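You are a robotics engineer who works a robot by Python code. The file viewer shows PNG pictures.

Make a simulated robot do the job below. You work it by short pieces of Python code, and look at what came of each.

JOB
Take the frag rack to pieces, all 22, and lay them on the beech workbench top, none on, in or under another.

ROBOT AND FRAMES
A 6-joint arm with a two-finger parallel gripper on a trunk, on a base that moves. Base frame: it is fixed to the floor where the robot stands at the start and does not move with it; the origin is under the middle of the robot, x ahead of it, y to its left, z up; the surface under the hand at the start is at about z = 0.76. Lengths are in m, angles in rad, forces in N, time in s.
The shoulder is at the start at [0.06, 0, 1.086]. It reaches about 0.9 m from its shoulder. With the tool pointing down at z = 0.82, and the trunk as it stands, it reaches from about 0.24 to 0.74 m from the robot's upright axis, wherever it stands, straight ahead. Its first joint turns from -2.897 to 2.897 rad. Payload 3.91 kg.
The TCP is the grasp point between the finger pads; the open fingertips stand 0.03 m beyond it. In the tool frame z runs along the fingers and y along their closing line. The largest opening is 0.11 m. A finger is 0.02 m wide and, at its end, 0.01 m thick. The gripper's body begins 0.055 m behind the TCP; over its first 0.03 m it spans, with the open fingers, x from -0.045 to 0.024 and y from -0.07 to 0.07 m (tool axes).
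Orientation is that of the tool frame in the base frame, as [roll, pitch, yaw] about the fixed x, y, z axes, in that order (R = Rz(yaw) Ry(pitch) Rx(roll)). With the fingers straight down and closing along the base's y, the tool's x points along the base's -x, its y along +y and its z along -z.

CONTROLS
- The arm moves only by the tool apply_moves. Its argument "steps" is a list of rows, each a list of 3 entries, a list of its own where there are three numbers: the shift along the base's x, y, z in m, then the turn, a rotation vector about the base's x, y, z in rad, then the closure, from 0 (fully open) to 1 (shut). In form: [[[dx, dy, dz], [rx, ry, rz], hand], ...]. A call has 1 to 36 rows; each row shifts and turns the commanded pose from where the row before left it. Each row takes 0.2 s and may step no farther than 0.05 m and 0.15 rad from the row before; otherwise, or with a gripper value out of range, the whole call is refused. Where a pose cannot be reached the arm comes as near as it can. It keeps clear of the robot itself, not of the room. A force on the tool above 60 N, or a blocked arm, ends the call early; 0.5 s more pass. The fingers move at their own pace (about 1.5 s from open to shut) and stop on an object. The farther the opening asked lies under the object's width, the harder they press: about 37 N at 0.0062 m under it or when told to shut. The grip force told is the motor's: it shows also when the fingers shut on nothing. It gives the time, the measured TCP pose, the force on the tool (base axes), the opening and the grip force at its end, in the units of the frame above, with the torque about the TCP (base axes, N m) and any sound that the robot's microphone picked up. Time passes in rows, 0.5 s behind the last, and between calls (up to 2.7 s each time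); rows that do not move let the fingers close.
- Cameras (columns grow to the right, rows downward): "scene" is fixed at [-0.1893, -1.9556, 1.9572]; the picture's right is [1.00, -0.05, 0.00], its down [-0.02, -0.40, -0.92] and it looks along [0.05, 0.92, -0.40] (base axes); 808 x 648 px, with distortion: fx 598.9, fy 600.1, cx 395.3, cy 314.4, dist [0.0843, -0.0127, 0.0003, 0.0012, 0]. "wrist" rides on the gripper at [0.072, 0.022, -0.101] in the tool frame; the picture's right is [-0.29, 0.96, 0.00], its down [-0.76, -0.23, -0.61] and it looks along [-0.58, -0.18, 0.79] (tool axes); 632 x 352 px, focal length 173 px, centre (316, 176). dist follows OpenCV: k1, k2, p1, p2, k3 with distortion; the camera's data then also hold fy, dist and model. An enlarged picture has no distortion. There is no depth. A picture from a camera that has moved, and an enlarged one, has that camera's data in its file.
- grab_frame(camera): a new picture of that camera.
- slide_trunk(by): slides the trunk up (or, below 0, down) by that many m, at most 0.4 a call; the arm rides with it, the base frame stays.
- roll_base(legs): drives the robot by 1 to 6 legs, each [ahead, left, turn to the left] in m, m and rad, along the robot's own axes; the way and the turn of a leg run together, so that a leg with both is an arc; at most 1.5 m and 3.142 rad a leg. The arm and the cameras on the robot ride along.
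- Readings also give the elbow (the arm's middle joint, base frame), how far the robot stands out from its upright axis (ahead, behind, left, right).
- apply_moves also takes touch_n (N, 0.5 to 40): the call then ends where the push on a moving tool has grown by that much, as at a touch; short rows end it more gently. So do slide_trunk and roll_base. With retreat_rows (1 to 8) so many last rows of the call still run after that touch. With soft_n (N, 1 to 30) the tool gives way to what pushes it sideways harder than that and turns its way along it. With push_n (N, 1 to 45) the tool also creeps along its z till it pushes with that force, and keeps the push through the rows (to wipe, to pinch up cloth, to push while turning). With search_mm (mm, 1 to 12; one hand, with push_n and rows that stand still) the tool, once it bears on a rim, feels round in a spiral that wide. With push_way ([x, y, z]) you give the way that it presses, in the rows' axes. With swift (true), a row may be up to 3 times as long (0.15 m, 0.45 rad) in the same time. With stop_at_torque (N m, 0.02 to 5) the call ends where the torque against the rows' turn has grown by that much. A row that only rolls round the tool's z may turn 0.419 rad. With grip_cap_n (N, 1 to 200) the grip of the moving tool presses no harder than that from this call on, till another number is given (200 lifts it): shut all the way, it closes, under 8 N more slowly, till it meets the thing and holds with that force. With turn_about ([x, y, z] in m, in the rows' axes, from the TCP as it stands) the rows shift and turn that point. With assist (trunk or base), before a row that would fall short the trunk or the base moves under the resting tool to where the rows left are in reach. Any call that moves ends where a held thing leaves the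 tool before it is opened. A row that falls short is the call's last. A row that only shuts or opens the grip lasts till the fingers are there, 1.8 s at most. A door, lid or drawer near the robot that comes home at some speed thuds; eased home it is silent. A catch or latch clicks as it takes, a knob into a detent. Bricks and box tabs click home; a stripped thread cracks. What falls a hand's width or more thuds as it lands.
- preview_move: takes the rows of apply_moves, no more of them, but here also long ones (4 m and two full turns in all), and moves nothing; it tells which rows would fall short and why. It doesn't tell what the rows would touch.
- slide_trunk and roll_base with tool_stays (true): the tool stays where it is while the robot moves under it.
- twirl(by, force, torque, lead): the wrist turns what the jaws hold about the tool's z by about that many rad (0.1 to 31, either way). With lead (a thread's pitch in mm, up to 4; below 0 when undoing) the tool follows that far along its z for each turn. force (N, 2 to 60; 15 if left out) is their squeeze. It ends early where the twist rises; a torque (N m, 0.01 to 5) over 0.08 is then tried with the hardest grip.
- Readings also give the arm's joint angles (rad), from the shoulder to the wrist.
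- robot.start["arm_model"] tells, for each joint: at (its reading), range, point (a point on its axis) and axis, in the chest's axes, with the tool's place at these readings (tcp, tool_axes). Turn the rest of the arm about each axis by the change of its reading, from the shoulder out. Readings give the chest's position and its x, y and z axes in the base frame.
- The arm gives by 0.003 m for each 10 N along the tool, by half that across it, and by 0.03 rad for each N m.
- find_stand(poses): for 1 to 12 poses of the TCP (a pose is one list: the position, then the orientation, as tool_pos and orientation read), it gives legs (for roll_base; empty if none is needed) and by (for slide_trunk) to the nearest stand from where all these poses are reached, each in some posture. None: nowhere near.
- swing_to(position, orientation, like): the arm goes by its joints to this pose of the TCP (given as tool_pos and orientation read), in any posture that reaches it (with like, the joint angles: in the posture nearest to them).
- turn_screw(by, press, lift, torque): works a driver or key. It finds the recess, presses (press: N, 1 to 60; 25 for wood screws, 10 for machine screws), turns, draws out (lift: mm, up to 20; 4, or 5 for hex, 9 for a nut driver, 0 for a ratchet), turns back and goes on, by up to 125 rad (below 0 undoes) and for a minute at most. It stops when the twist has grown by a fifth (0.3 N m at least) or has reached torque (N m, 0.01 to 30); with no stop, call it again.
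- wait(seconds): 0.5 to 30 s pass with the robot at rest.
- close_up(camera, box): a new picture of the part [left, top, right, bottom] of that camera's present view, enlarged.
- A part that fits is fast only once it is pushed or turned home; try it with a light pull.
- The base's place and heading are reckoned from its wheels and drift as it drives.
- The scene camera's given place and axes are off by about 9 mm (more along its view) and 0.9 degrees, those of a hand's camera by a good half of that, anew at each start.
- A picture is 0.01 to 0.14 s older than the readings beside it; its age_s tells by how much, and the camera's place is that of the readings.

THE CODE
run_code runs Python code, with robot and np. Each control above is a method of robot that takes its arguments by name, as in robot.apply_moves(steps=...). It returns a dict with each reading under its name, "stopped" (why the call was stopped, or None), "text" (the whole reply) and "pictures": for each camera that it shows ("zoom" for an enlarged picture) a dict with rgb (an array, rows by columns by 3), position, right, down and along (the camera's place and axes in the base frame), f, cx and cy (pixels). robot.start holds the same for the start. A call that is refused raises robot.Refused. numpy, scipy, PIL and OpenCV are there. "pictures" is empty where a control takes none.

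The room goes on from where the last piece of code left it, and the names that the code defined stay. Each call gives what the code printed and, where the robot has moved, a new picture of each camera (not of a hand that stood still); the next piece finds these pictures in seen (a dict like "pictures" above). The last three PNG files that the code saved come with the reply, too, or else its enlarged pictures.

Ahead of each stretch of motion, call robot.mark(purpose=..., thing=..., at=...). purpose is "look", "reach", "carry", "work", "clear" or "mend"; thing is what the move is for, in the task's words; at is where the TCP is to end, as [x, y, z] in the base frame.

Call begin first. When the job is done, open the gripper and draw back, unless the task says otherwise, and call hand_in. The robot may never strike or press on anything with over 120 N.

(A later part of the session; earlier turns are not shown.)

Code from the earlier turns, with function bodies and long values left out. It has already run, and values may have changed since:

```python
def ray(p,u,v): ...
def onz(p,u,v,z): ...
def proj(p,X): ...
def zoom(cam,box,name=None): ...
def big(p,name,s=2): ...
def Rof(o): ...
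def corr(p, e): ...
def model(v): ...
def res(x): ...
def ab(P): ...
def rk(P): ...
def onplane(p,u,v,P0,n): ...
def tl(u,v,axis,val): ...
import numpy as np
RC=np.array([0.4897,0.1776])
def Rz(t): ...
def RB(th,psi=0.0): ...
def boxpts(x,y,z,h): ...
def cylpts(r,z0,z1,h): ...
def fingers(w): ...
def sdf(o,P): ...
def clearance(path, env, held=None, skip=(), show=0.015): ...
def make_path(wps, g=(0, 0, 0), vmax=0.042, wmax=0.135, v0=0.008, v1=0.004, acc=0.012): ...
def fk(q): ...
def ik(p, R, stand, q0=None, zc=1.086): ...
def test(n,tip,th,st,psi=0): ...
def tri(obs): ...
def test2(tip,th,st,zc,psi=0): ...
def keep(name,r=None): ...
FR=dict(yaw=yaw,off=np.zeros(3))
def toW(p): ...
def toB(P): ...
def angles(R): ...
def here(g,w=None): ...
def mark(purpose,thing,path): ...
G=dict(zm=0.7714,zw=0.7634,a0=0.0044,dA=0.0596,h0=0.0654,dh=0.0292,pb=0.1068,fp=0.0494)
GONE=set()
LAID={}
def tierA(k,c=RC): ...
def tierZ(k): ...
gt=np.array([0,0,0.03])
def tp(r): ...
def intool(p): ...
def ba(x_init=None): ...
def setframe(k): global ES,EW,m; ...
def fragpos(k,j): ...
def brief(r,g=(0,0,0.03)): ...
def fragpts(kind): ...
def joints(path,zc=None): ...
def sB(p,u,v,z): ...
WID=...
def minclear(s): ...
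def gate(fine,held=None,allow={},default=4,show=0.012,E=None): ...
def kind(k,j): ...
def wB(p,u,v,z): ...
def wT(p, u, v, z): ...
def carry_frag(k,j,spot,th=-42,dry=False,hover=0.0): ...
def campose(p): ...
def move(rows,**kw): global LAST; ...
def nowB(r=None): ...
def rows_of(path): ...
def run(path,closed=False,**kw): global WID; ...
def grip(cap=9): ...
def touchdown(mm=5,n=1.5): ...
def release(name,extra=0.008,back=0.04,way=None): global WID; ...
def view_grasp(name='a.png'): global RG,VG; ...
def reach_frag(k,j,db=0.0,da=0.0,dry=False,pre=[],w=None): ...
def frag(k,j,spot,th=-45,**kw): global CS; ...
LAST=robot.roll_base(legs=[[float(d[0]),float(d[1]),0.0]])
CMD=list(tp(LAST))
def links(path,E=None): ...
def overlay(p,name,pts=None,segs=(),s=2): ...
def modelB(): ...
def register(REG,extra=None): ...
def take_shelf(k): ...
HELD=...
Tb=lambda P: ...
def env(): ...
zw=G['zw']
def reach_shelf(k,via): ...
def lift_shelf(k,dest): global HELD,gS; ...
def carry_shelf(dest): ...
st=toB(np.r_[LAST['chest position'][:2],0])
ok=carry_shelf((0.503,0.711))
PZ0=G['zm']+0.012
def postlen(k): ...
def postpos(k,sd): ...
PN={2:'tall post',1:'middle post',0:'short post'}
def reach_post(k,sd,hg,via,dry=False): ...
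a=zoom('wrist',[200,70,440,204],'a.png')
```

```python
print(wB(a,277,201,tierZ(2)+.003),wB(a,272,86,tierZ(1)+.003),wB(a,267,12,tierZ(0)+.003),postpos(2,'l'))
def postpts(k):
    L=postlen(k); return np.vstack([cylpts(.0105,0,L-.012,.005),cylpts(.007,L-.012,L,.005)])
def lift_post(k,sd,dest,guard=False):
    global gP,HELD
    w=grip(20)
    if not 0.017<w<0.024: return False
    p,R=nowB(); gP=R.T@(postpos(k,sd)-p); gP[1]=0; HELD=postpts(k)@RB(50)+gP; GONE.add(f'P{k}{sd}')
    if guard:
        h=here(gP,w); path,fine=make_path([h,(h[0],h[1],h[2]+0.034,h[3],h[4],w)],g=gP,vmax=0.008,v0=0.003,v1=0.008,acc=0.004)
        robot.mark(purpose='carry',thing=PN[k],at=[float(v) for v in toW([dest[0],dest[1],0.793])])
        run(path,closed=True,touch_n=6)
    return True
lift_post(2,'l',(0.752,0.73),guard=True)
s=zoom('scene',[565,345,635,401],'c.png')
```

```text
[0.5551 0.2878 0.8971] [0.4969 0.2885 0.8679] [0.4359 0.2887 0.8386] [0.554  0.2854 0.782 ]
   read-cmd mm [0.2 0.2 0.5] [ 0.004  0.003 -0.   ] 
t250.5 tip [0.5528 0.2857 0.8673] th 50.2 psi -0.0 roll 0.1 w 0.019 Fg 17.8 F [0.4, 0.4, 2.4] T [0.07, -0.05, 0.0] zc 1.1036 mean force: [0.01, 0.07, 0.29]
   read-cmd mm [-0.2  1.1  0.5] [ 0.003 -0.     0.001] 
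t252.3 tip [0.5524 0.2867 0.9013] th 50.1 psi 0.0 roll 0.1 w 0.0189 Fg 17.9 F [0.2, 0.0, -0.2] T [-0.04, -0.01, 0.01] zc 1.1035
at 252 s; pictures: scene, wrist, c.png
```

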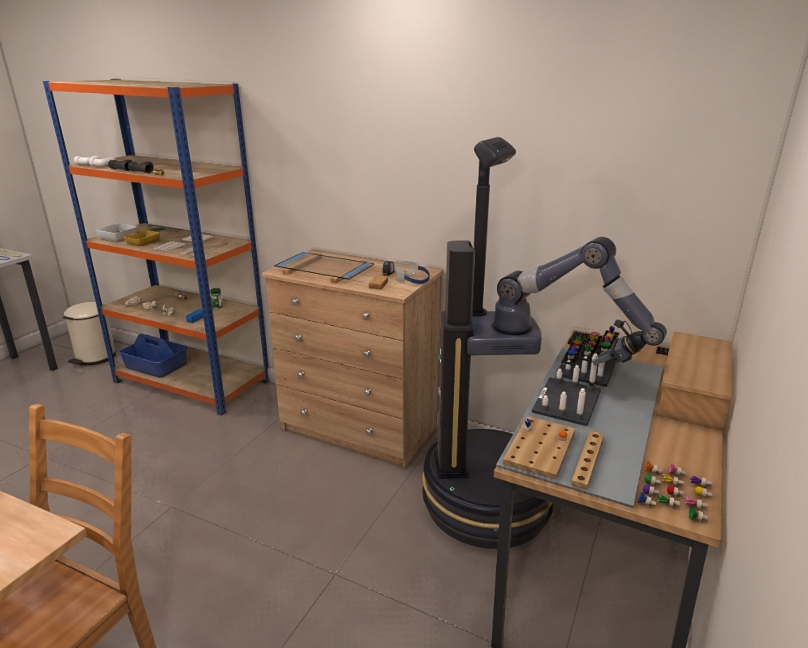

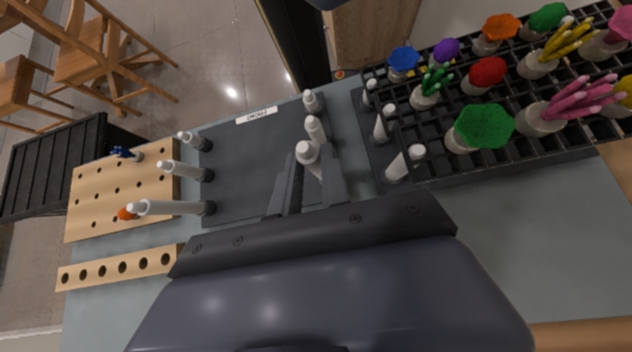

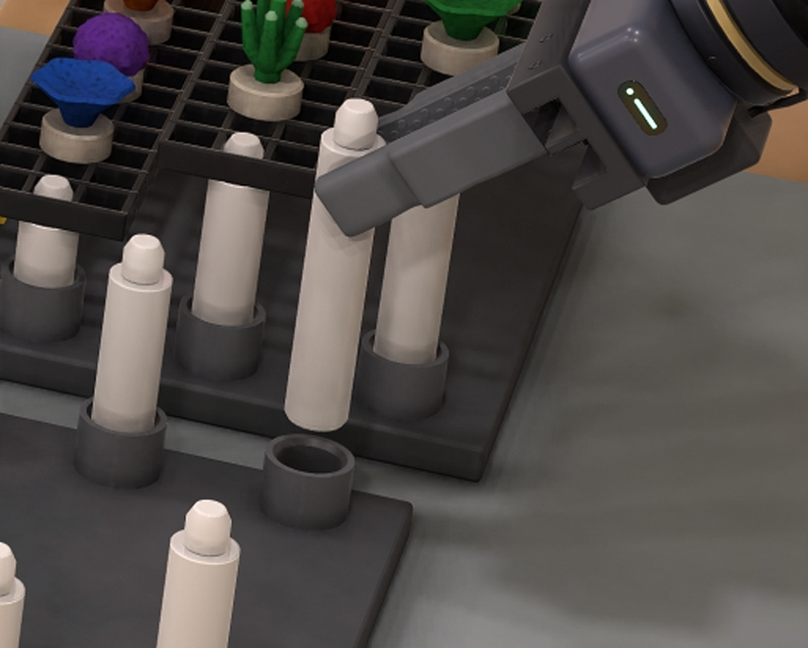

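```python
def carry_post(k,sd,atop,b,lifted=False,psi=0,dry=False,vb=0.42,za=0.965):
    w=LAST['grip_width']; h=here(gt,w); L=postlen(k); zw=G['zw']
    bot=np.array([atop+L,b,zw+0.010+0.004]); tip=bot-RB(-40,psi)@(gP-gt)
    wps=[h]
    if not lifted: wps+=[(h[0],h[1],h[2]+0.05,50,0,w,.02)]
    wps+=[(0.665,min(h[1]+0.12,vb),za-.01,25,0,w,.07),(0.68,0.58,za,-12,psi/2,w,.07),(tip[0]-.02,b-.003,0.885,-40,psi,w,.05),(tip[0],b,tip[2]+.03,-40,psi,w,.03),(*tip,-40,psi,w)]
    path,fine=make_path(wps,g=gt,v0=0.01 if lifted else 0.005,v1=0.003)
    gate(fine,held=HELD,show=.025,default=4,allow={'held/wood':2,f'held/K{k}{sd}':-20,'held/plate':-2,f'fing/K{k}{sd}':2}); print(len(path),joints(path),links(path))
    pv=robot.preview_move(steps=rows_of(path)[:36])['text']; print(pv)
    if dry or 'every row' not in pv: return False
    mark('carry',PN[k],path); run(path,closed=True)
    if LAST['stopped'] or abs(LAST['grip_width']-w)>0.002: return False
    touchdown(8,2.0); LAID[f'LP{k}{sd}']=('b',(atop,b-.0105,zw),(atop+L,b+.0105,zw+.021)); return True
ok=carry_post(2,'l',0.745,0.730,lifted=True)
a=zoom('wrist',[200,70,440,204]); big(a,'a.png'); s=zoom('scene',[600,300,690,372],'c.png')
```

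```text
clear: held/riser -12@41, held/wood 4@66, fing/wood 6@66, fing/riser 9@57, fing/LS2 10@63, held/K2l 13@0, held/LS2 19@66, held/smpS2 19@9
Traceback (most recent call last):
  File "code52", line 15, in <module>
    ok=carry_post(2,'l',0.745,0.730,lifted=True)
  File "code52", line 9, in carry_post
    gate(fine,held=HELD,show=.025,default=4,allow={'held/wood':2,f'held/K{k}{sd}':-20,'held/plate':-2,f'fing/K{k}{sd}':2}); print(len(path),joints(path),links(path))
    ~~~~^^^^^^^^^^^^^^^^^^^^^^^^^^^^^^^^^^^^^^^^^^^^^^^^^^^^^^^^^^^^^^^^^^^^^^^^^^^^^^^^^^^^^^^^^^^^^^^^^^^^^^^^^^^^^^^^^^
  File "code22", line 10, in gate
    if d<lim: raise RuntimeError(f'too close: {n} {d}@{i}')
              ^^^^^^^^^^^^^^^^^^^^^^^^^^^^^^^^^^^^^^^^^^^^^
RuntimeError: too close: held/riser -12.0@41
at 252 s; pictures: none, as the robot has not moved
```

```python
def carry_post(k,sd,atop,b,lifted=False,psi=0,dry=False,vb=0.42,za=0.965,apre=None):
    w=LAST['grip_width']; h=here(gt,w); L=postlen(k); zw=G['zw']
    bot=np.array([atop+L,b,zw+0.010+0.004]); tip=bot-RB(-40,psi)@(gP-gt)
    wps=[h]
    if not lifted: wps+=[(h[0],h[1],h[2]+0.05,50,0,w,.02)]
    if apre is None: apre=min(tip[0],0.715)
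    wps+=[(0.665,min(h[1]+0.12,vb),za-.01,25,0,w,.07),(0.675,0.58,za,-12,psi/2,w,.07),(apre,b,0.92,-38,psi,w,.05),(tip[0],b,tip[2]+.04,-40,psi,w,.03),(*tip,-40,psi,w)]
    path,fine=make_path(wps,g=gt,v0=0.01 if lifted else 0.005,v1=0.003)
    gate(fine,held=HELD,show=.025,default=4,allow={'held/wood':2,f'held/K{k}{sd}':-20,'held/plate':-2,f'fing/K{k}{sd}':2}); print(len(path),joints(path),links(path))
    pv=robot.preview_move(steps=rows_of(path)[:36])['text']; print(pv)
    if dry or 'every row' not in pv: return False
    mark('carry',PN[k],path); run(path,closed=True)
    if LAST['stopped'] or abs(LAST['grip_width']-w)>0.002: return False
    touchdown(8,2.0); LAID[f'LP{k}{sd}']=('b',(atop,b-.0105,zw),(atop+L,b+.0105,zw+.021)); return True
ok=carry_post(2,'l',0.745,0.730,lifted=True)
a=zoom('wrist',[200,70,440,204]); big(a,'a.png'); s=zoom('scene',[600,300,690,372],'c.png')
```

```text
clear: held/wood 4@69, fing/wood 6@69, held/riser 8@44, fing/riser 9@62, fing/LS2 10@66, held/K2l 13@0, held/smpS2 19@9, held/LS2 19@69
24 qmin [-0.24  0.68  1.13 -1.28  0.45 -0.14] qmax [0.69 1.31 1.51 0.04 1.68 1.82] step 0.22 err 0.0000 
every row is in reach
   read-cmd mm [ 0.8 -0.9 -0.3] [-0.003 -0.004  0.001] 
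t258.0 tip [0.7755 0.7291 0.7725] th -40.3 psi 0.1 roll -0.1 w 0.0189 Fg 17.7 F [-0.1, -0.4, -0.4] T [0.03, 0.03, -0.01] zc 1.1037
   read-cmd mm [0.4 1.4 0. ] [-0.003 -0.003  0.001] 
t259.5 tip [0.7753 0.7312 0.7679] th -40.3 psi 0.1 roll -0.1 w 0.0189 Fg 17.6 F [0.3, -0.7, 0.5] T [-0.02, 0.02, -0.03] zc 1.1037 stopped in row 4: the force on the tool changed by as much as was asked; the commanded pose now lies on the row's line, as far along as the tool got
at 259 s; pictures: scene, wrist, a.png, c.png
```

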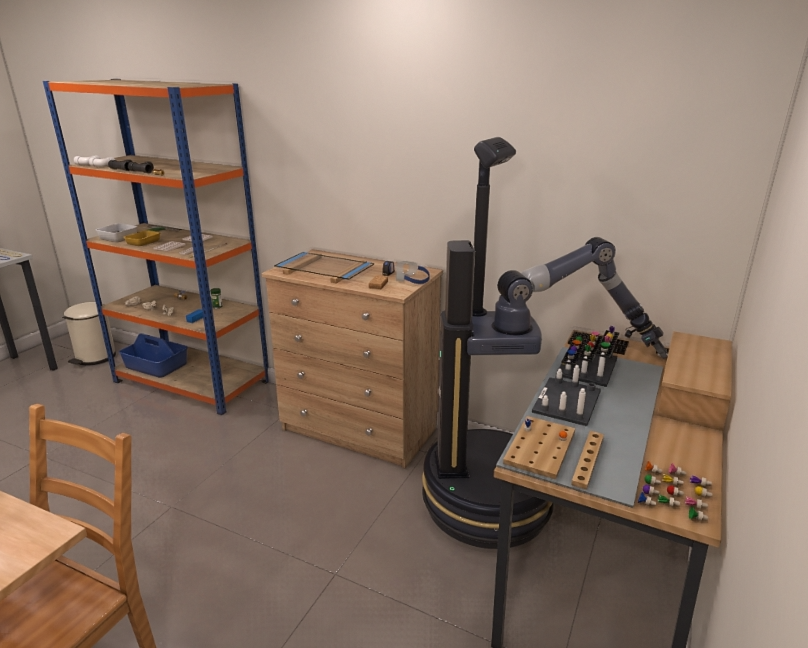

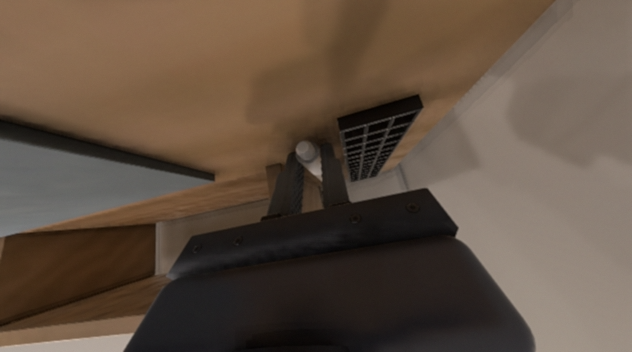

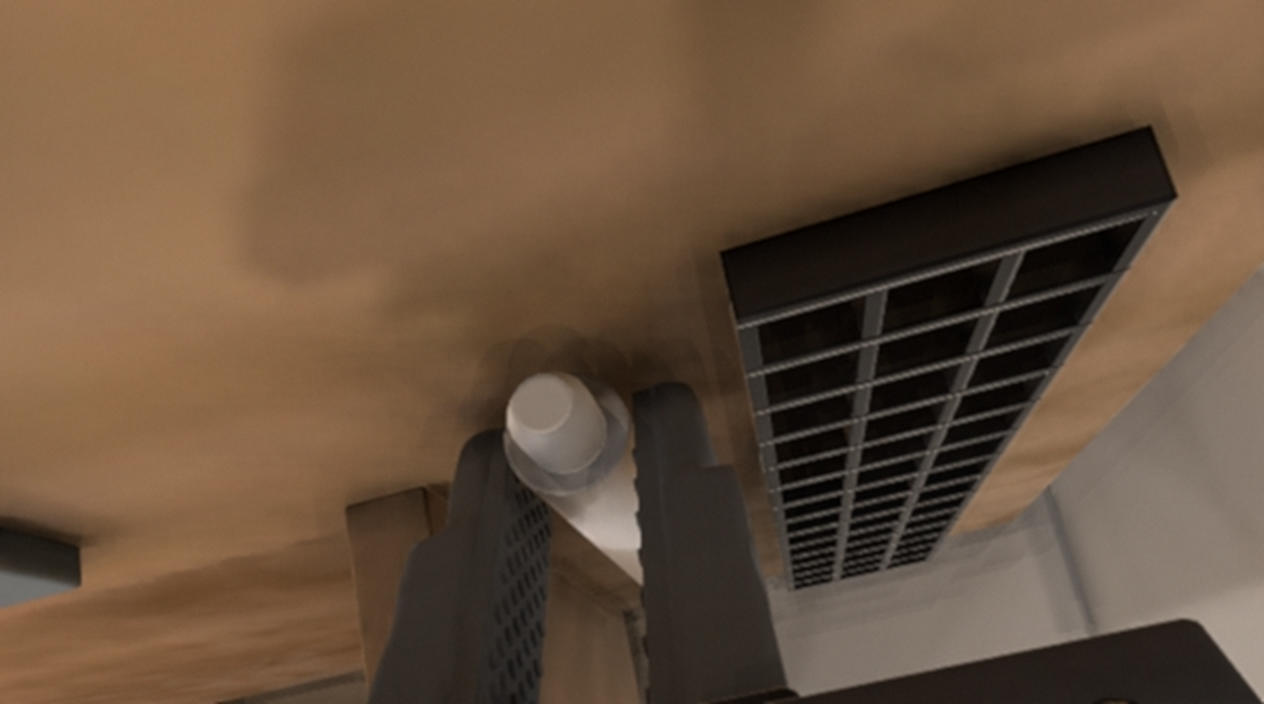

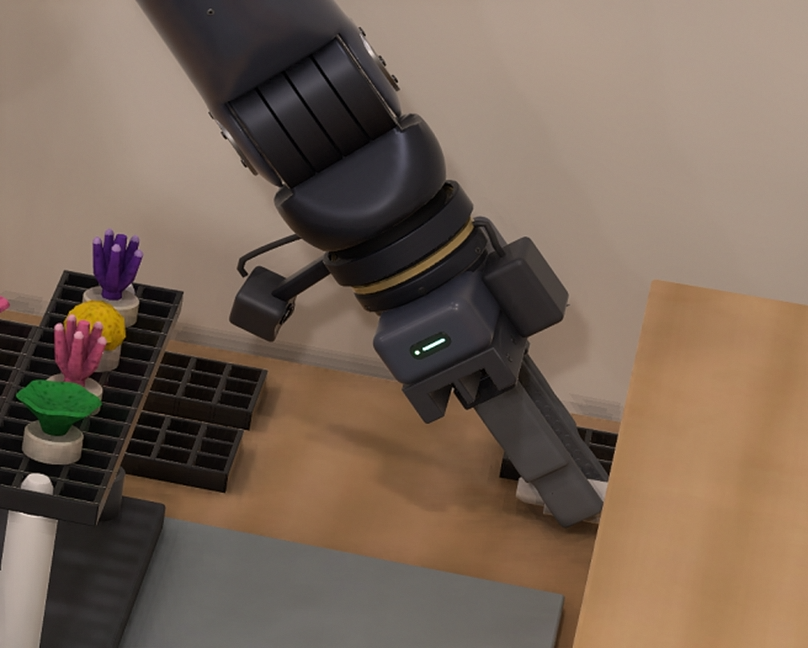

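```python
def release(name,extra=0.008,back=0.04,way=None,still=2):
    global WID
    w=LAST['grip_width']+extra; h=here(gt,w); p,R=nowB(); d=-R[:,2] if way is None else np.array(way)
    path,fine=make_path([h,(*(np.array(h[:3])+d*back),h[3],h[4],w)],g=gt,vmax=0.02,v0=0.004,v1=0.014,acc=0.006)
    mark('clear',name,path); c=float(1-w/0.11)
    move([[[0,0,0],[0,0,0],c]]*still+rows_of(path)); WID=w
release('tall post',extra=0.0065,back=0.04,still=3)
a=zoom('wrist',[200,70,440,204]); big(a,'a.png'); s=zoom('scene',[600,300,690,372],'c.png')
```

```text
read-cmd mm [ 0.8 -1.9  0. ] [-0.004 -0.001 -0.001] 
t261.5 tip [0.75   0.7282 0.7985] th -40.3 psi -0.0 roll -0.2 w 0.0258 Fg 0.1 F [0.6, 0.2, 0.9] T [-0.01, 0.01, -0.02] zc 1.1037
at 262 s; pictures: scene, wrist, a.png, c.png
```

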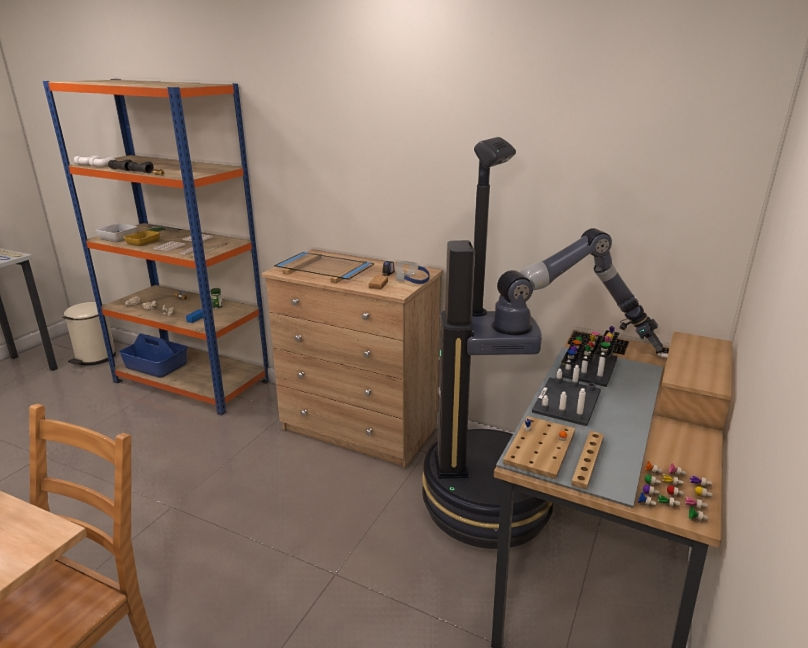

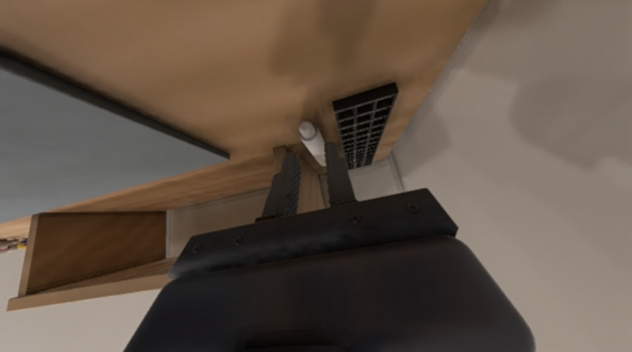

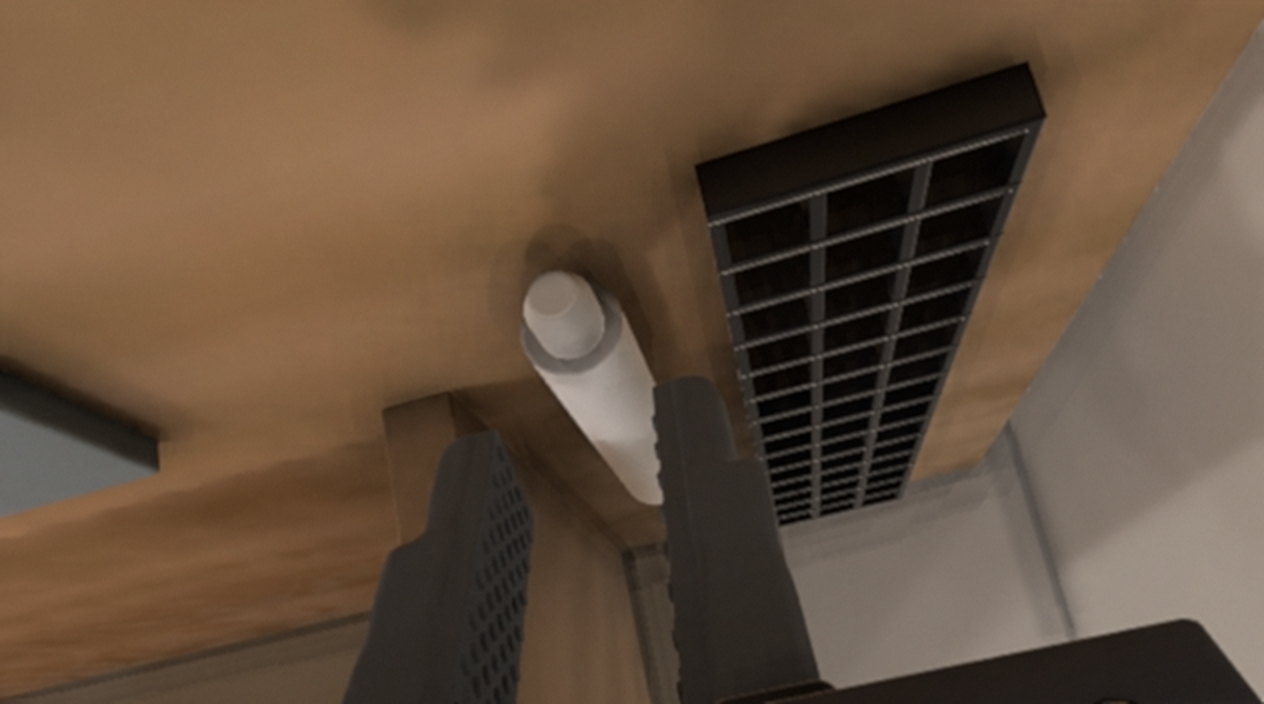

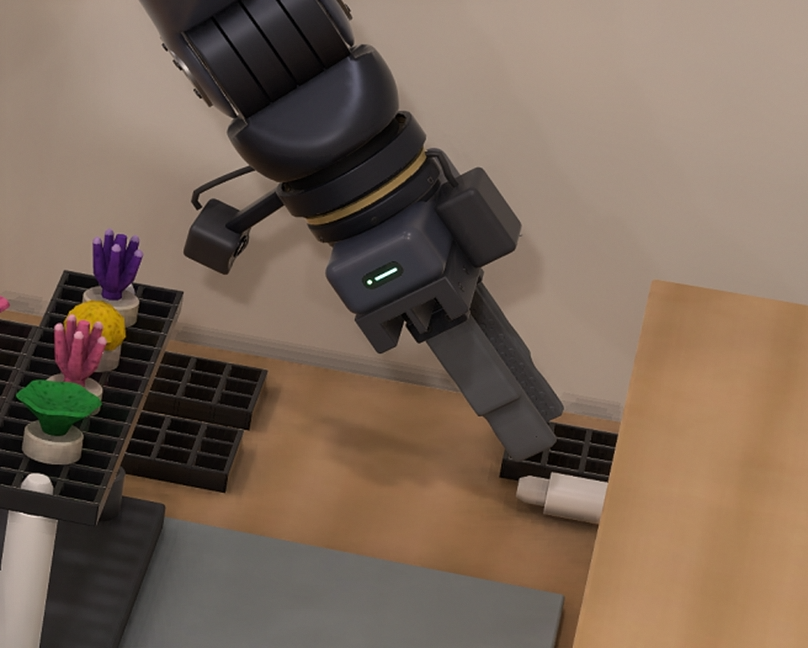

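```python
def postpos(k,sd): return np.array([tierA(k)+.0007,RC[1]+(1 if sd=='l' else -1)*G['pb']+.002,PZ0])
def post(k,sd,hg,atop,b,via,**kw):
    global VP,CS
    reach_post(k,sd,hg,via); VP=zoom('wrist',[200,70,440,204],'a.png')
    if LAST['stopped'] or np.linalg.norm(LAST['ft_force'])>3: return False
    if not lift_post(k,sd,(atop,b)): return False
    if not carry_post(k,sd,atop,b,**kw): return False
    release(PN[k],extra=0.006,back=0.04,still=3)
    zoom('wrist',[160,40,480,218],'b.png'); CS=zoom('scene',[600,300,690,372],'c.png'); return True
def drypost(k,sd,hg,atop,b,**kw):
    # the carry, tested from the planned grasp
    global CMD,gP,HELD,LAST
    c0,l0=list(CMD),LAST; R=RB(50); p=postpos(k,sd)+[-.0015,0,hg]-R@gt
    CMD=[toW(p),Rz(FR['yaw'])@R]; gP=R.T@(postpos(k,sd)-p); HELD=postpts(k)@R+gP; GONE.add(f'P{k}{sd}'); LAST=dict(LAST); LAST['grip_width']=.019
    pm=robot.preview_move
    try:
        w=.019; h=here(gt,w); L=postlen(k); bot=np.array([atop+L,b,G['zw']+0.014]); psi=kw.get('psi',0); za=kw.get('za',.965); tip=bot-RB(-40,psi)@(gP-gt); apre=kw.get('apre') or min(tip[0],0.715)
        wps=[h,(h[0],h[1],h[2]+0.05,50,0,w,.02),(0.665,min(h[1]+0.12,.42),za-.01,25,0,w,.07),(0.675,0.58,za,-12,psi/2,w,.07),(apre,b,0.92,-38,psi,w,.05),(tip[0],b,tip[2]+.04,-40,psi,w,.03),(*tip,-40,psi,w)]
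        path,fine=make_path(wps,g=gt,v0=.005,v1=.003); print('dry',k,sd,clearance(fine,env(),held=HELD,show=.025),'|',links(path[::-1]),'|',joints(path[::-1]))
    finally:
        CMD,LAST=c0,l0; GONE.discard(f'P{k}{sd}')
drypost(2,'r',0.037,0.657,0.656)
reach_post(2,'r',0.037,[(0.70,0.70,0.94,-25,0,.06),(0.67,0.42,0.95,12,0,.1),(0.645,0.14,0.91,45,0,.06)],dry=True)
```

```text
dry 2 r held/K2r -6@0, held/plate 0@0, held/wood 4@90, fing/wood 6@90, fing/mat 8@88, fing/K2r 8@0, held/riser 12@83, held/mat 12@0, body/smpP2lpeg 22@90, body/smpS2 22@90 | smpS2 20@0, smpP2lpeg 20@0, smpF23 27@0, smpP2l 28@0 | qmin [-0.13  0.65  0.79 -1.82  0.39 -0.45] qmax [1.04 1.41 1.58 0.01 1.76 2.35] step 0.3 err 0.0000
  clear: fing/P2r 6@80, fing/K2r 9@81, fing/P2rpeg 9@80, fing/LP2l 12@0, fing/LS2 22@0
28 qmin [-0.22  0.73  0.6  -1.33  0.45 -0.46] qmax [1.04 1.43 1.44 0.02 1.92 1.9 ] step 0.22 err 0.0000
at 262 s; pictures: none, as the robot has not moved
```

```python
print(post(2,'r',0.037,0.657,0.656,[(0.70,0.70,0.94,-25,0,.06),(0.67,0.42,0.95,10,0,.1),(0.635,0.13,0.895,40,0,.06)]))
```

```text
clear: fing/P2r 6@86, fing/K2r 9@87, fing/P2rpeg 9@86, fing/LP2l 12@0, fing/LS2 22@0
30 qmin [-0.22  0.73  0.62 -1.33  0.45 -0.46] qmax [1.04 1.43 1.46 0.02 1.87 1.9 ] step 0.22 err 0.0000 
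   read-cmd mm [-2.1 -0.1  0.7] [ 0.006 -0.001 -0.001] 
t268.3 tip [0.5511 0.0719 0.8198] th 50.1 psi -0.1 roll 0.3 w 0.0359 Fg 0.0 F [-1.3, 0.5, 0.7] T [-0.02, 0.01, -0.02] zc 1.104
   read-cmd mm [ 0.6  0.9 -0.6] [-0.005  0.001 -0.   ] 
t269.6 tip [0.5533 0.0727 0.8186] th 50.0 psi -0.0 roll -0.2 w 0.019 Fg 18.0 F [-1.2, -3.9, 0.1] T [-0.13, 0.04, 0.08] zc 1.1039 mean force: [-0.45, -1.24, 0.01]
  clear: held/K2r -7@1, held/plate -0@0, held/wood 4@90, fing/wood 6@90, fing/mat 8@88, fing/K2r 8@0, held/riser 12@83, held/mat 12@0, body/smpP2lpeg 21@90, body/smpS2 21@90
31 qmin [-0.13  0.65  0.79 -1.81  0.39 -0.45] qmax [1.04 1.41 1.58 0.   1.76 2.34] step 0.29 err 0.0000 smpS2 20@30, smpP2lpeg 20@30, smpF23 27@30, smpP2l 27@30
every row is in reach
   read-cmd mm [0.  0.4 1.7] [ 0.004  0.003 -0.004] 
t276.7 tip [0.7343 0.6563 0.7737] th -39.8 psi -0.2 roll 0.1 w 0.0187 Fg 17.9 F [0.1, 0.0, -0.7] T [-0.03, -0.01, 0.0] zc 1.1035
   read-cmd mm [1.3 0.3 0. ] [ 0.003  0.002 -0.002] 
t278.0 tip [0.7356 0.6564 0.7675] th -39.8 psi -0.2 roll 0.1 w 0.0187 Fg 17.6 F [-0.6, -0.1, -0.6] T [-0.03, 0.0, 0.01] zc 1.1035 stopped in row 4: the force on the tool changed by as much as was asked; the commanded pose now lies on the row's line, as far along as the tool got
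   read-cmd mm [ 0.7 -0.1  0.2] [ 0.002  0.001 -0.002] 
t280.1 tip [0.7096 0.6561 0.7984] th -39.8 psi -0.2 roll 0.1 w 0.0245 Fg 0.1 F [-0.5, -0.7, 0.9] T [0.01, 0.03, -0.01] zc 1.1035
True
at 280 s; pictures: scene, wrist, a.png, b.png, c.png
```

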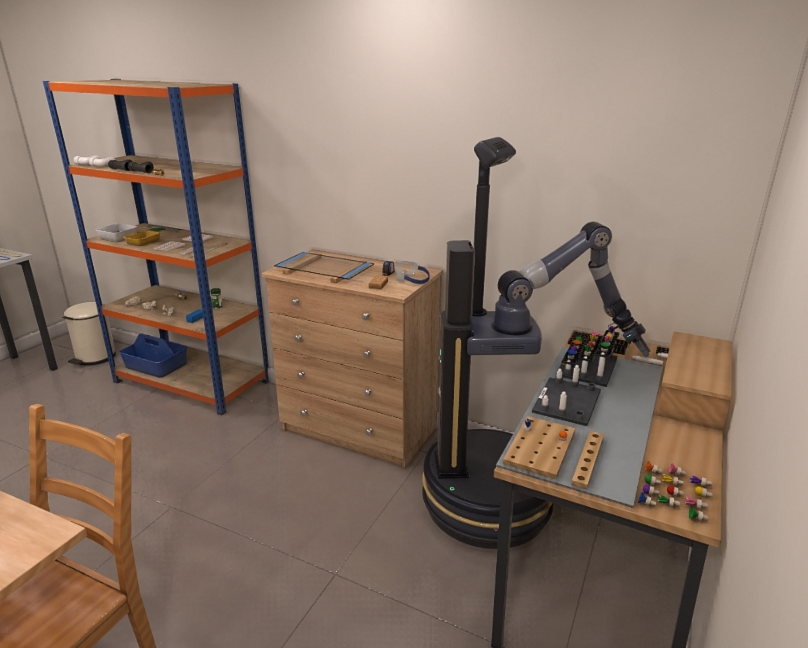

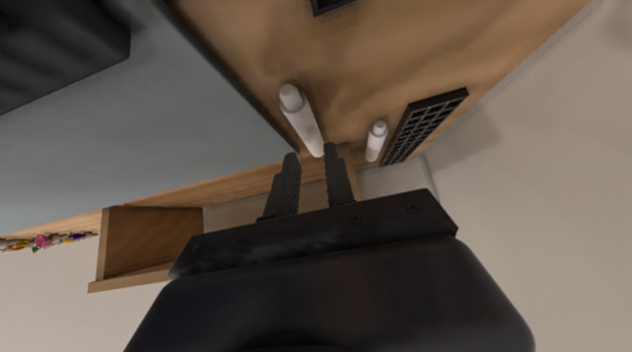

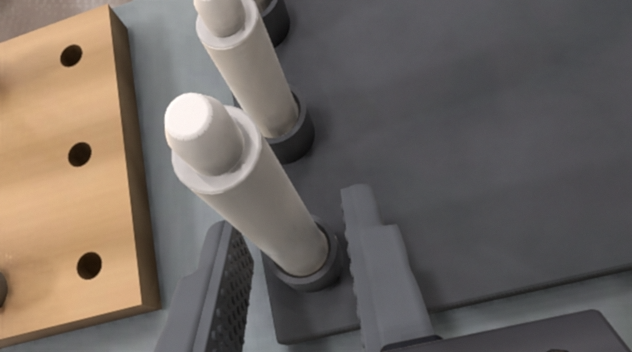

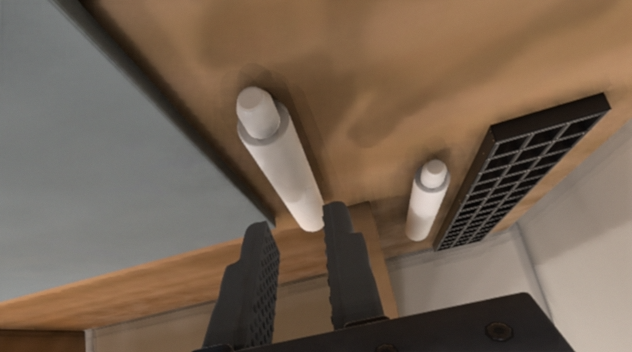

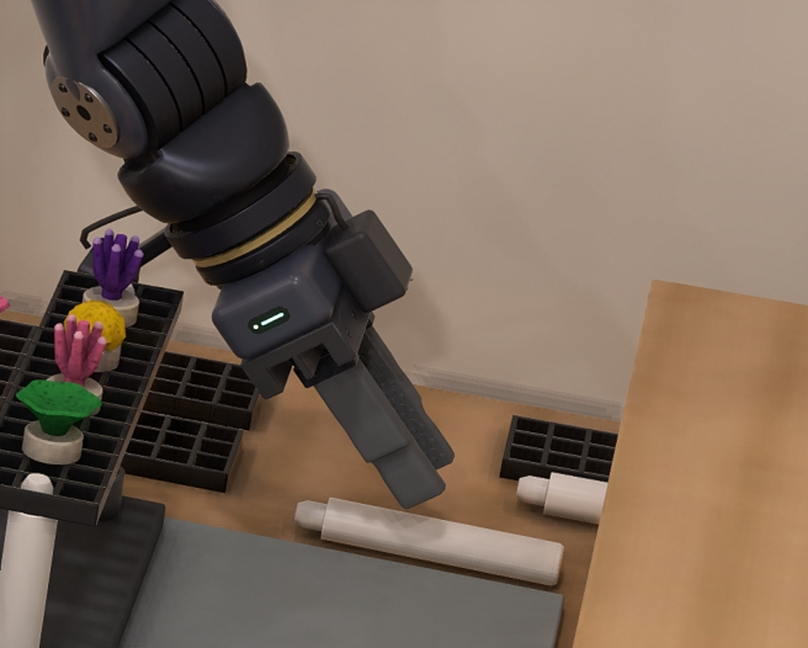

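```python
print(wB(VP,188,116,tierZ(2)+.003),wB(VP,217,0,tierZ(1)+.003),'socket',wB(VP,297,250,G['zm']+.033),'plate corner',wB(VP,278,345,G['zm']+.012))
va=zoom('wrist',[160,40,480,218]); print('post L2',wB(va,251,101,.77),'L1',wB(va,434,170,.77),'shelfA',wB(va,490,125,.76),wB(va,604,93,.76))
def postpos(k,sd): return np.array([tierA(k)+.0007,RC[1]+(G['pb']+.002 if sd=='l' else -G['pb']-.0003),PZ0])
drypost(1,'l',0.040,0.636,0.784)
drypost(1,'r',0.040,0.640,0.736)
reach_post(1,'l',0.040,[(0.67,0.665,0.94,-28,0,.06),(0.645,0.44,0.955,15,0,.08),(0.60,0.29,0.91,44,0,.05)],dry=True)
```

```text
[0.556  0.0715 0.8971] [0.5023 0.0731 0.8679] socket [0.5555 0.07   0.803 ] plate corner [0.5867 0.0508 0.782 ]
post L2 [0.6582 0.6564 0.77  ] L1 [0.7496 0.7291 0.77  ] shelfA [0.7367 0.7582 0.76  ] [0.7375 0.8117 0.76  ]
dry 1 l held/K1l -6@0, held/plate 0@0, held/smpS2 2@20, held/wood 4@81, fing/wood 6@81, body/wallL 8@67, fing/smpS2 10@17, fing/smpP2rpeg 11@17, held/smpP2r 11@18, fing/K1l 11@0, held/mat 12@0, held/smpP2rpeg 13@18, held/LS2 15@77, held/LS1 16@79, fing/smpF20rim 17@20, fing/smpP2r 17@17, body/smpP2r 20@0, body/smpS2 21@8, cam/wallL 21@67, fing/smpF20 22@20, body/smpP2rpeg 23@8 | wallL 8@0 | qmin [-0.39  0.68  1.22 -1.33  0.54 -0.12] qmax [0.71 1.26 1.51 0.04 1.52 2.05] step 0.22 err 0.0000
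dry 1 r held/K1r -5@0, held/plate 0@0, held/wood 4@93, fing/wood 6@93, fing/K1r 11@0, held/mat 12@0, held/LS2 17@93, held/LP2l 20@87, held/LS0 20@91 |  | qmin [-0.32  0.65  1.03 -1.54  0.49 -0.43] qmax [1.1  1.3  1.54 0.01 1.62 2.23] step 0.24 err 0.0000
  clear: fing/P1l 6@74, fing/P1lpeg 9@74, fing/LP2r 11@0, fing/K1l 12@75, body/smpS2 12@3, body/smpP2r 20@75, fing/mat 22@0, body/smpP2rpeg 23@75
26 qmin [-0.17  0.67  1.16 -1.81  0.38 -0.13] qmax [0.71 1.16 1.6  0.03 1.66 2.37] step 0.3 err 0.0000 smpF23 37@0, smpP2lpeg 40@0, smpS2 42@0, smpP2l 50@0
at 280 s; pictures: 263_zoom.png
```

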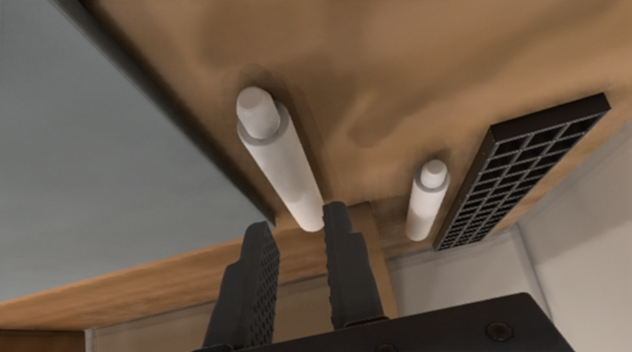

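```python
def post_wps(h,k,sd,atop,b,w,lifted=False,za=0.965):
    L=postlen(k); bot=np.array([atop+L,b,G['zw']+0.014]); tip=bot-RB(-40)@(gP-gt); wps=[h]
    if not lifted: wps+=[(h[0],h[1],h[2]+0.05,50,0,w,.02)]
    if sd=='l': wps+=[(0.625,0.295,0.945,32,0,w,.06)]
    else: wps+=[(0.63,0.20,0.94,30,0,w,.08)]
    wps+=[(0.675,0.56,za,-12,0,w,.08),(min(tip[0],0.715),b,0.93,-38,0,w,.05),(tip[0],b,tip[2]+.04,-40,0,w,.03),(*tip,-40,0,w)]
    return wps
def carry_post(k,sd,atop,b):
    w=LAST['grip_width']; zw=G['zw']; L=postlen(k)
    path,fine=make_path(post_wps(here(gt,w),k,sd,atop,b,w),g=gt,v0=0.005,v1=0.003)
    gate(fine,held=HELD,show=.022,default=4,allow={'held/wood':2,f'held/K{k}{sd}':-20,'held/plate':-3,f'fing/K{k}{sd}':2,'held/smp':12,'fing/smp':12,'body/smp':12,'cam/smp':12}); print(len(path),joints(path),links(path))
    pv=robot.preview_move(steps=rows_of(path)[:36])['text']; print(pv)
    if 'every row' not in pv: return False
    mark('carry',PN[k],path); run(path,closed=True)
    if LAST['stopped'] or abs(LAST['grip_width']-w)>0.002: return False
    touchdown(8,2.0); LAID[f'LP{k}{sd}']=('b',(atop,b-.0105,zw),(atop+L,b+.0105,zw+.021)); return True
def drypost(k,sd,hg,atop,b):
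    global gP
    R=RB(50); tip=postpos(k,sd)+[-.0015,0,hg]; p=tip-R@gt; gP=R.T@(postpos(k,sd)-p); held=postpts(k)@R+gP; GONE.add(f'P{k}{sd}')
    path,fine=make_path(post_wps((*tip,50,0,.019),k,sd,atop,b,.019),g=gt,v0=.005,v1=.003); s=clearance(fine,env(),held=held,show=.022); print('dry',k,sd,s,'|',links(path[::-1]),'|',joints(path[::-1]))
    GONE.discard(f'P{k}{sd}'); return min([d for n,d,i in minclear(s) if '/smp' in n or '/riser' in n]+[99])
if drypost(1,'l',0.040,0.636,0.784)>=14:
    print(post(1,'l',0.040,0.636,0.784,[(0.712,0.668,0.875,-30,0,.05),(0.69,0.60,0.955,-12,0,.06),(0.655,0.40,0.955,22,0,.06),(0.60,0.285,0.905,44,0,.05)]))
```

```text
dry 1 l held/K1l -6@0, held/plate 0@0, held/wood 4@87, fing/wood 6@87, body/wallL 8@74, fing/K1l 11@0, held/mat 12@0, held/LS2 15@83, held/LS1 16@85, body/smpP2r 20@0, cam/wallL 21@74, body/smpS2 22@7 | wallL 8@0 | qmin [-0.39  0.65  1.25 -1.33  0.54 -0.14] qmax [0.71 1.26 1.55 0.02 1.55 2.05] step 0.21 err 0.0000
  clear: fing/P1l 6@71, fing/P1lpeg 9@71, fing/LP2r 11@0, fing/K1l 12@72, body/smpS2 13@0, body/smpP2r 20@72, fing/mat 22@0, body/smpP2rpeg 23@72
25 qmin [-0.16  0.73  1.15 -1.81  0.37 -0.14] qmax [0.71 1.16 1.55 0.03 1.66 2.37] step 0.46 err 0.0000 smpF23 37@0, smpP2lpeg 40@0, smpS2 42@0, smpP2l 50@0
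   read-cmd mm [-0.5  0.  -1.7] [ 0.003 -0.008  0.003] 
t285.7 tip [0.493  0.2875 0.8202] th 49.7 psi 0.2 roll 0.4 w 0.0356 Fg 0.1 F [-0.1, 0.3, 0.7] T [-0.02, 0.02, -0.01] zc 1.1041
   read-cmd mm [-0.1 -0.  -0.7] [ 0.003 -0.002  0.007] 
t287.0 tip [0.4932 0.2873 0.8209] th 49.9 psi 0.4 roll 0.3 w 0.019 Fg 17.9 F [0.5, 0.8, 1.5] T [0.06, -0.04, 0.0] zc 1.1041 mean force: [0.11, 0.17, 0.63]
  clear: held/K1l -6@0, held/plate -0@0, held/wood 4@87, fing/wood 6@87, body/wallL 8@74, fing/K1l 11@0, held/mat 12@0, held/LS2 15@83, held/LS1 16@85, body/smpP2r 19@0, cam/wallL 21@74, body/smpS2 21@0
30 qmin [-0.39  0.65  1.24 -1.32  0.54 -0.14] qmax [0.71 1.27 1.54 0.02 1.55 2.04] step 0.21 err 0.0000 wallL 8@23
every row is in reach
   read-cmd mm [-0.7  1.3 -2.6] [-0.001 -0.     0.001] 
t293.8 tip [0.6811 0.7853 0.7698] th -40.0 psi 0.1 roll -0.1 w 0.019 Fg 17.9 F [-0.4, -1.0, -0.4] T [0.01, 0.01, 0.03] zc 1.1022
   read-cmd mm [ 0.5 -1.1  0. ] [-0.003 -0.002  0.001] 
t295.1 tip [0.6822 0.7832 0.7688] th -40.2 psi 0.1 roll -0.1 w 0.019 Fg 18.5 F [0.0, 0.6, 0.6] T [-0.03, 0.01, 0.01] zc 1.1022 stopped in row 4: the force on the tool changed by as much as was asked; the commanded pose now lies on the row's line, as far along as the tool got
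   read-cmd mm [ 0.3  1.3 -1.3] [-0.003 -0.001  0.002] 
t297.3 tip [0.6564 0.7853 0.7981] th -40.2 psi 0.1 roll -0.1 w 0.0245 Fg 0.0 F [0.4, 0.6, 0.3] T [-0.02, -0.01, -0.04] zc 1.1022
True
at 297 s; pictures: scene, wrist, a.png, b.png, c.png
```

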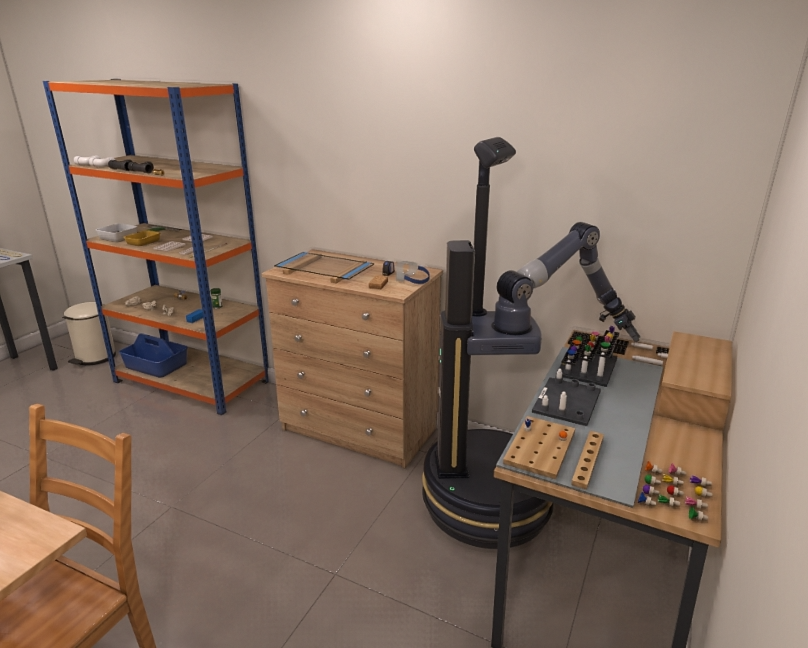

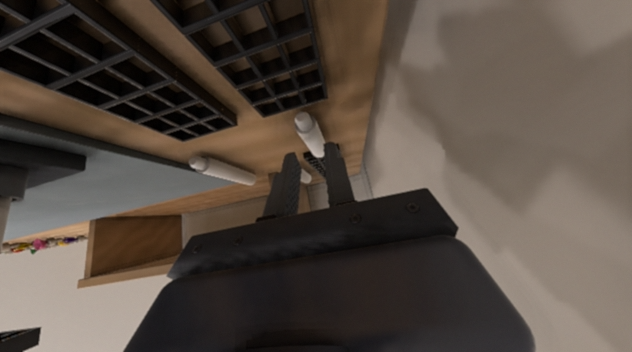

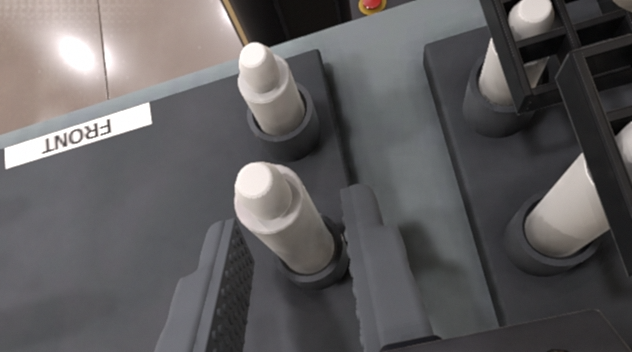

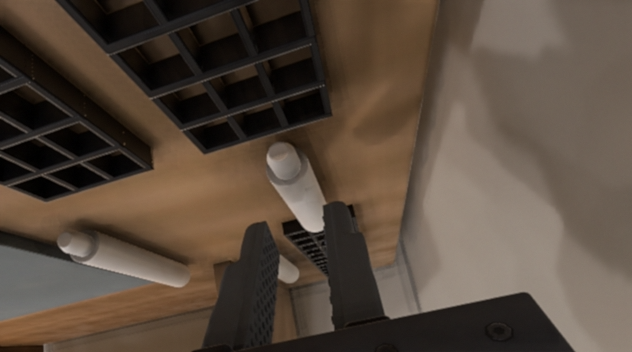

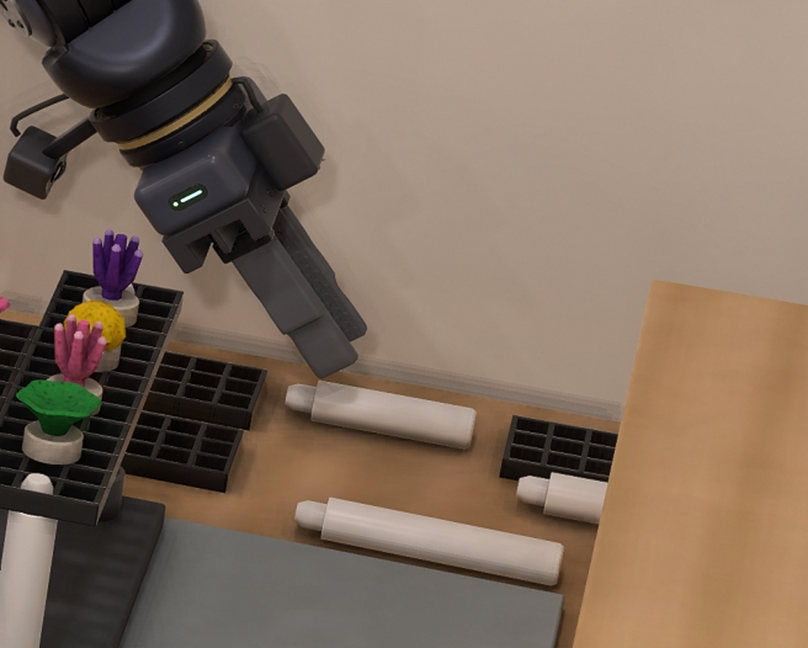

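```python
if drypost(1,'r',0.040,0.639,0.741)>=14:
    print(post(1,'r',0.040,0.639,0.741,[(0.66,0.765,0.93,-30,0,.06),(0.66,0.45,0.965,8,0,.1),(0.585,0.12,0.895,42,0,.06)]))
```

```text
dry 1 r held/K1r -5@0, held/plate 0@0, held/wood 4@93, fing/wood 6@93, fing/LP1l 10@93, fing/K1r 11@0, held/mat 12@0, held/LS2 14@93, held/LS0 19@92, held/LP2l 21@86 |  | qmin [-0.33  0.64  1.05 -1.5   0.5  -0.43] qmax [1.1  1.3  1.56 0.01 1.62 2.2 ] step 0.22 err 0.0000
  clear: fing/P1r 7@92, body/wallL 8@0, fing/P1rpeg 11@92, fing/LP1l 12@0, fing/K1r 12@93, cam/wallL 21@0
32 qmin [-0.43  0.68  0.92 -1.31  0.56 -0.44] qmax [1.1  1.3  1.51 0.02 1.71 2.07] step 0.22 err 0.0000 wallL 8@0
   read-cmd mm [-2.  -0.8 -0.1] [-0.001  0.002 -0.003] 
t304.4 tip [0.4915 0.0687 0.8219] th 50.1 psi -0.2 roll -0.1 w 0.0353 Fg 0.1 F [-0.7, -0.5, 1.1] T [-0.01, 0.03, 0.0] zc 1.1026
   read-cmd mm [ 0.7 -0.1 -0.3] [ 0.006 -0.    -0.005] 
t305.8 tip [0.4935 0.0694 0.8218] th 50.2 psi -0.3 roll 0.3 w 0.0188 Fg 18.2 F [2.8, 2.1, 1.6] T [0.08, -0.07, -0.1] zc 1.1027 mean force: [0.72, 0.2, 0.09]
  clear: held/K1r -5@0, held/plate -0@0, held/wood 4@93, fing/wood 6@93, fing/LP1l 10@93, fing/K1r 11@0, held/mat 12@0, held/LS2 14@93, held/LS0 19@92, held/LP2l 21@86
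32 qmin [-0.33  0.64  1.06 -1.51  0.5  -0.43] qmax [1.1  1.29 1.56 0.01 1.61 2.2 ] step 0.22 err 0.0000 
every row is in reach
   read-cmd mm [ 0.3 -1.5  0.4] [ 0.002  0.    -0.   ] 
t313.2 tip [0.6846 0.7396 0.7725] th -39.9 psi -0.0 roll 0.1 w 0.0188 Fg 18.2 F [-0.1, 0.0, 0.5] T [-0.01, -0.03, 0.01] zc 1.1035
   read-cmd mm [ 0.1 -1.   0. ] [0.001 0.    0.001] 
t314.5 tip [0.6844 0.7397 0.7696] th -39.9 psi 0.1 roll 0.1 w 0.0188 Fg 17.9 F [-0.2, -0.4, 0.2] T [0.01, 0.01, 0.0] zc 1.1035 stopped in row 4: the force on the tool changed by as much as was asked; the commanded pose now lies on the row's line, as far along as the tool got
   read-cmd mm [ 0.3 -2.1 -1.8] [-0.     0.001 -0.   ] 
t316.6 tip [0.6589 0.7382 0.7985] th -39.9 psi -0.0 roll -0.0 w 0.0246 Fg 0.1 F [1.0, 0.1, -0.3] T [0.01, 0.01, -0.02] zc 1.1035
True
at 317 s; pictures: scene, wrist, a.png, b.png, c.png
```

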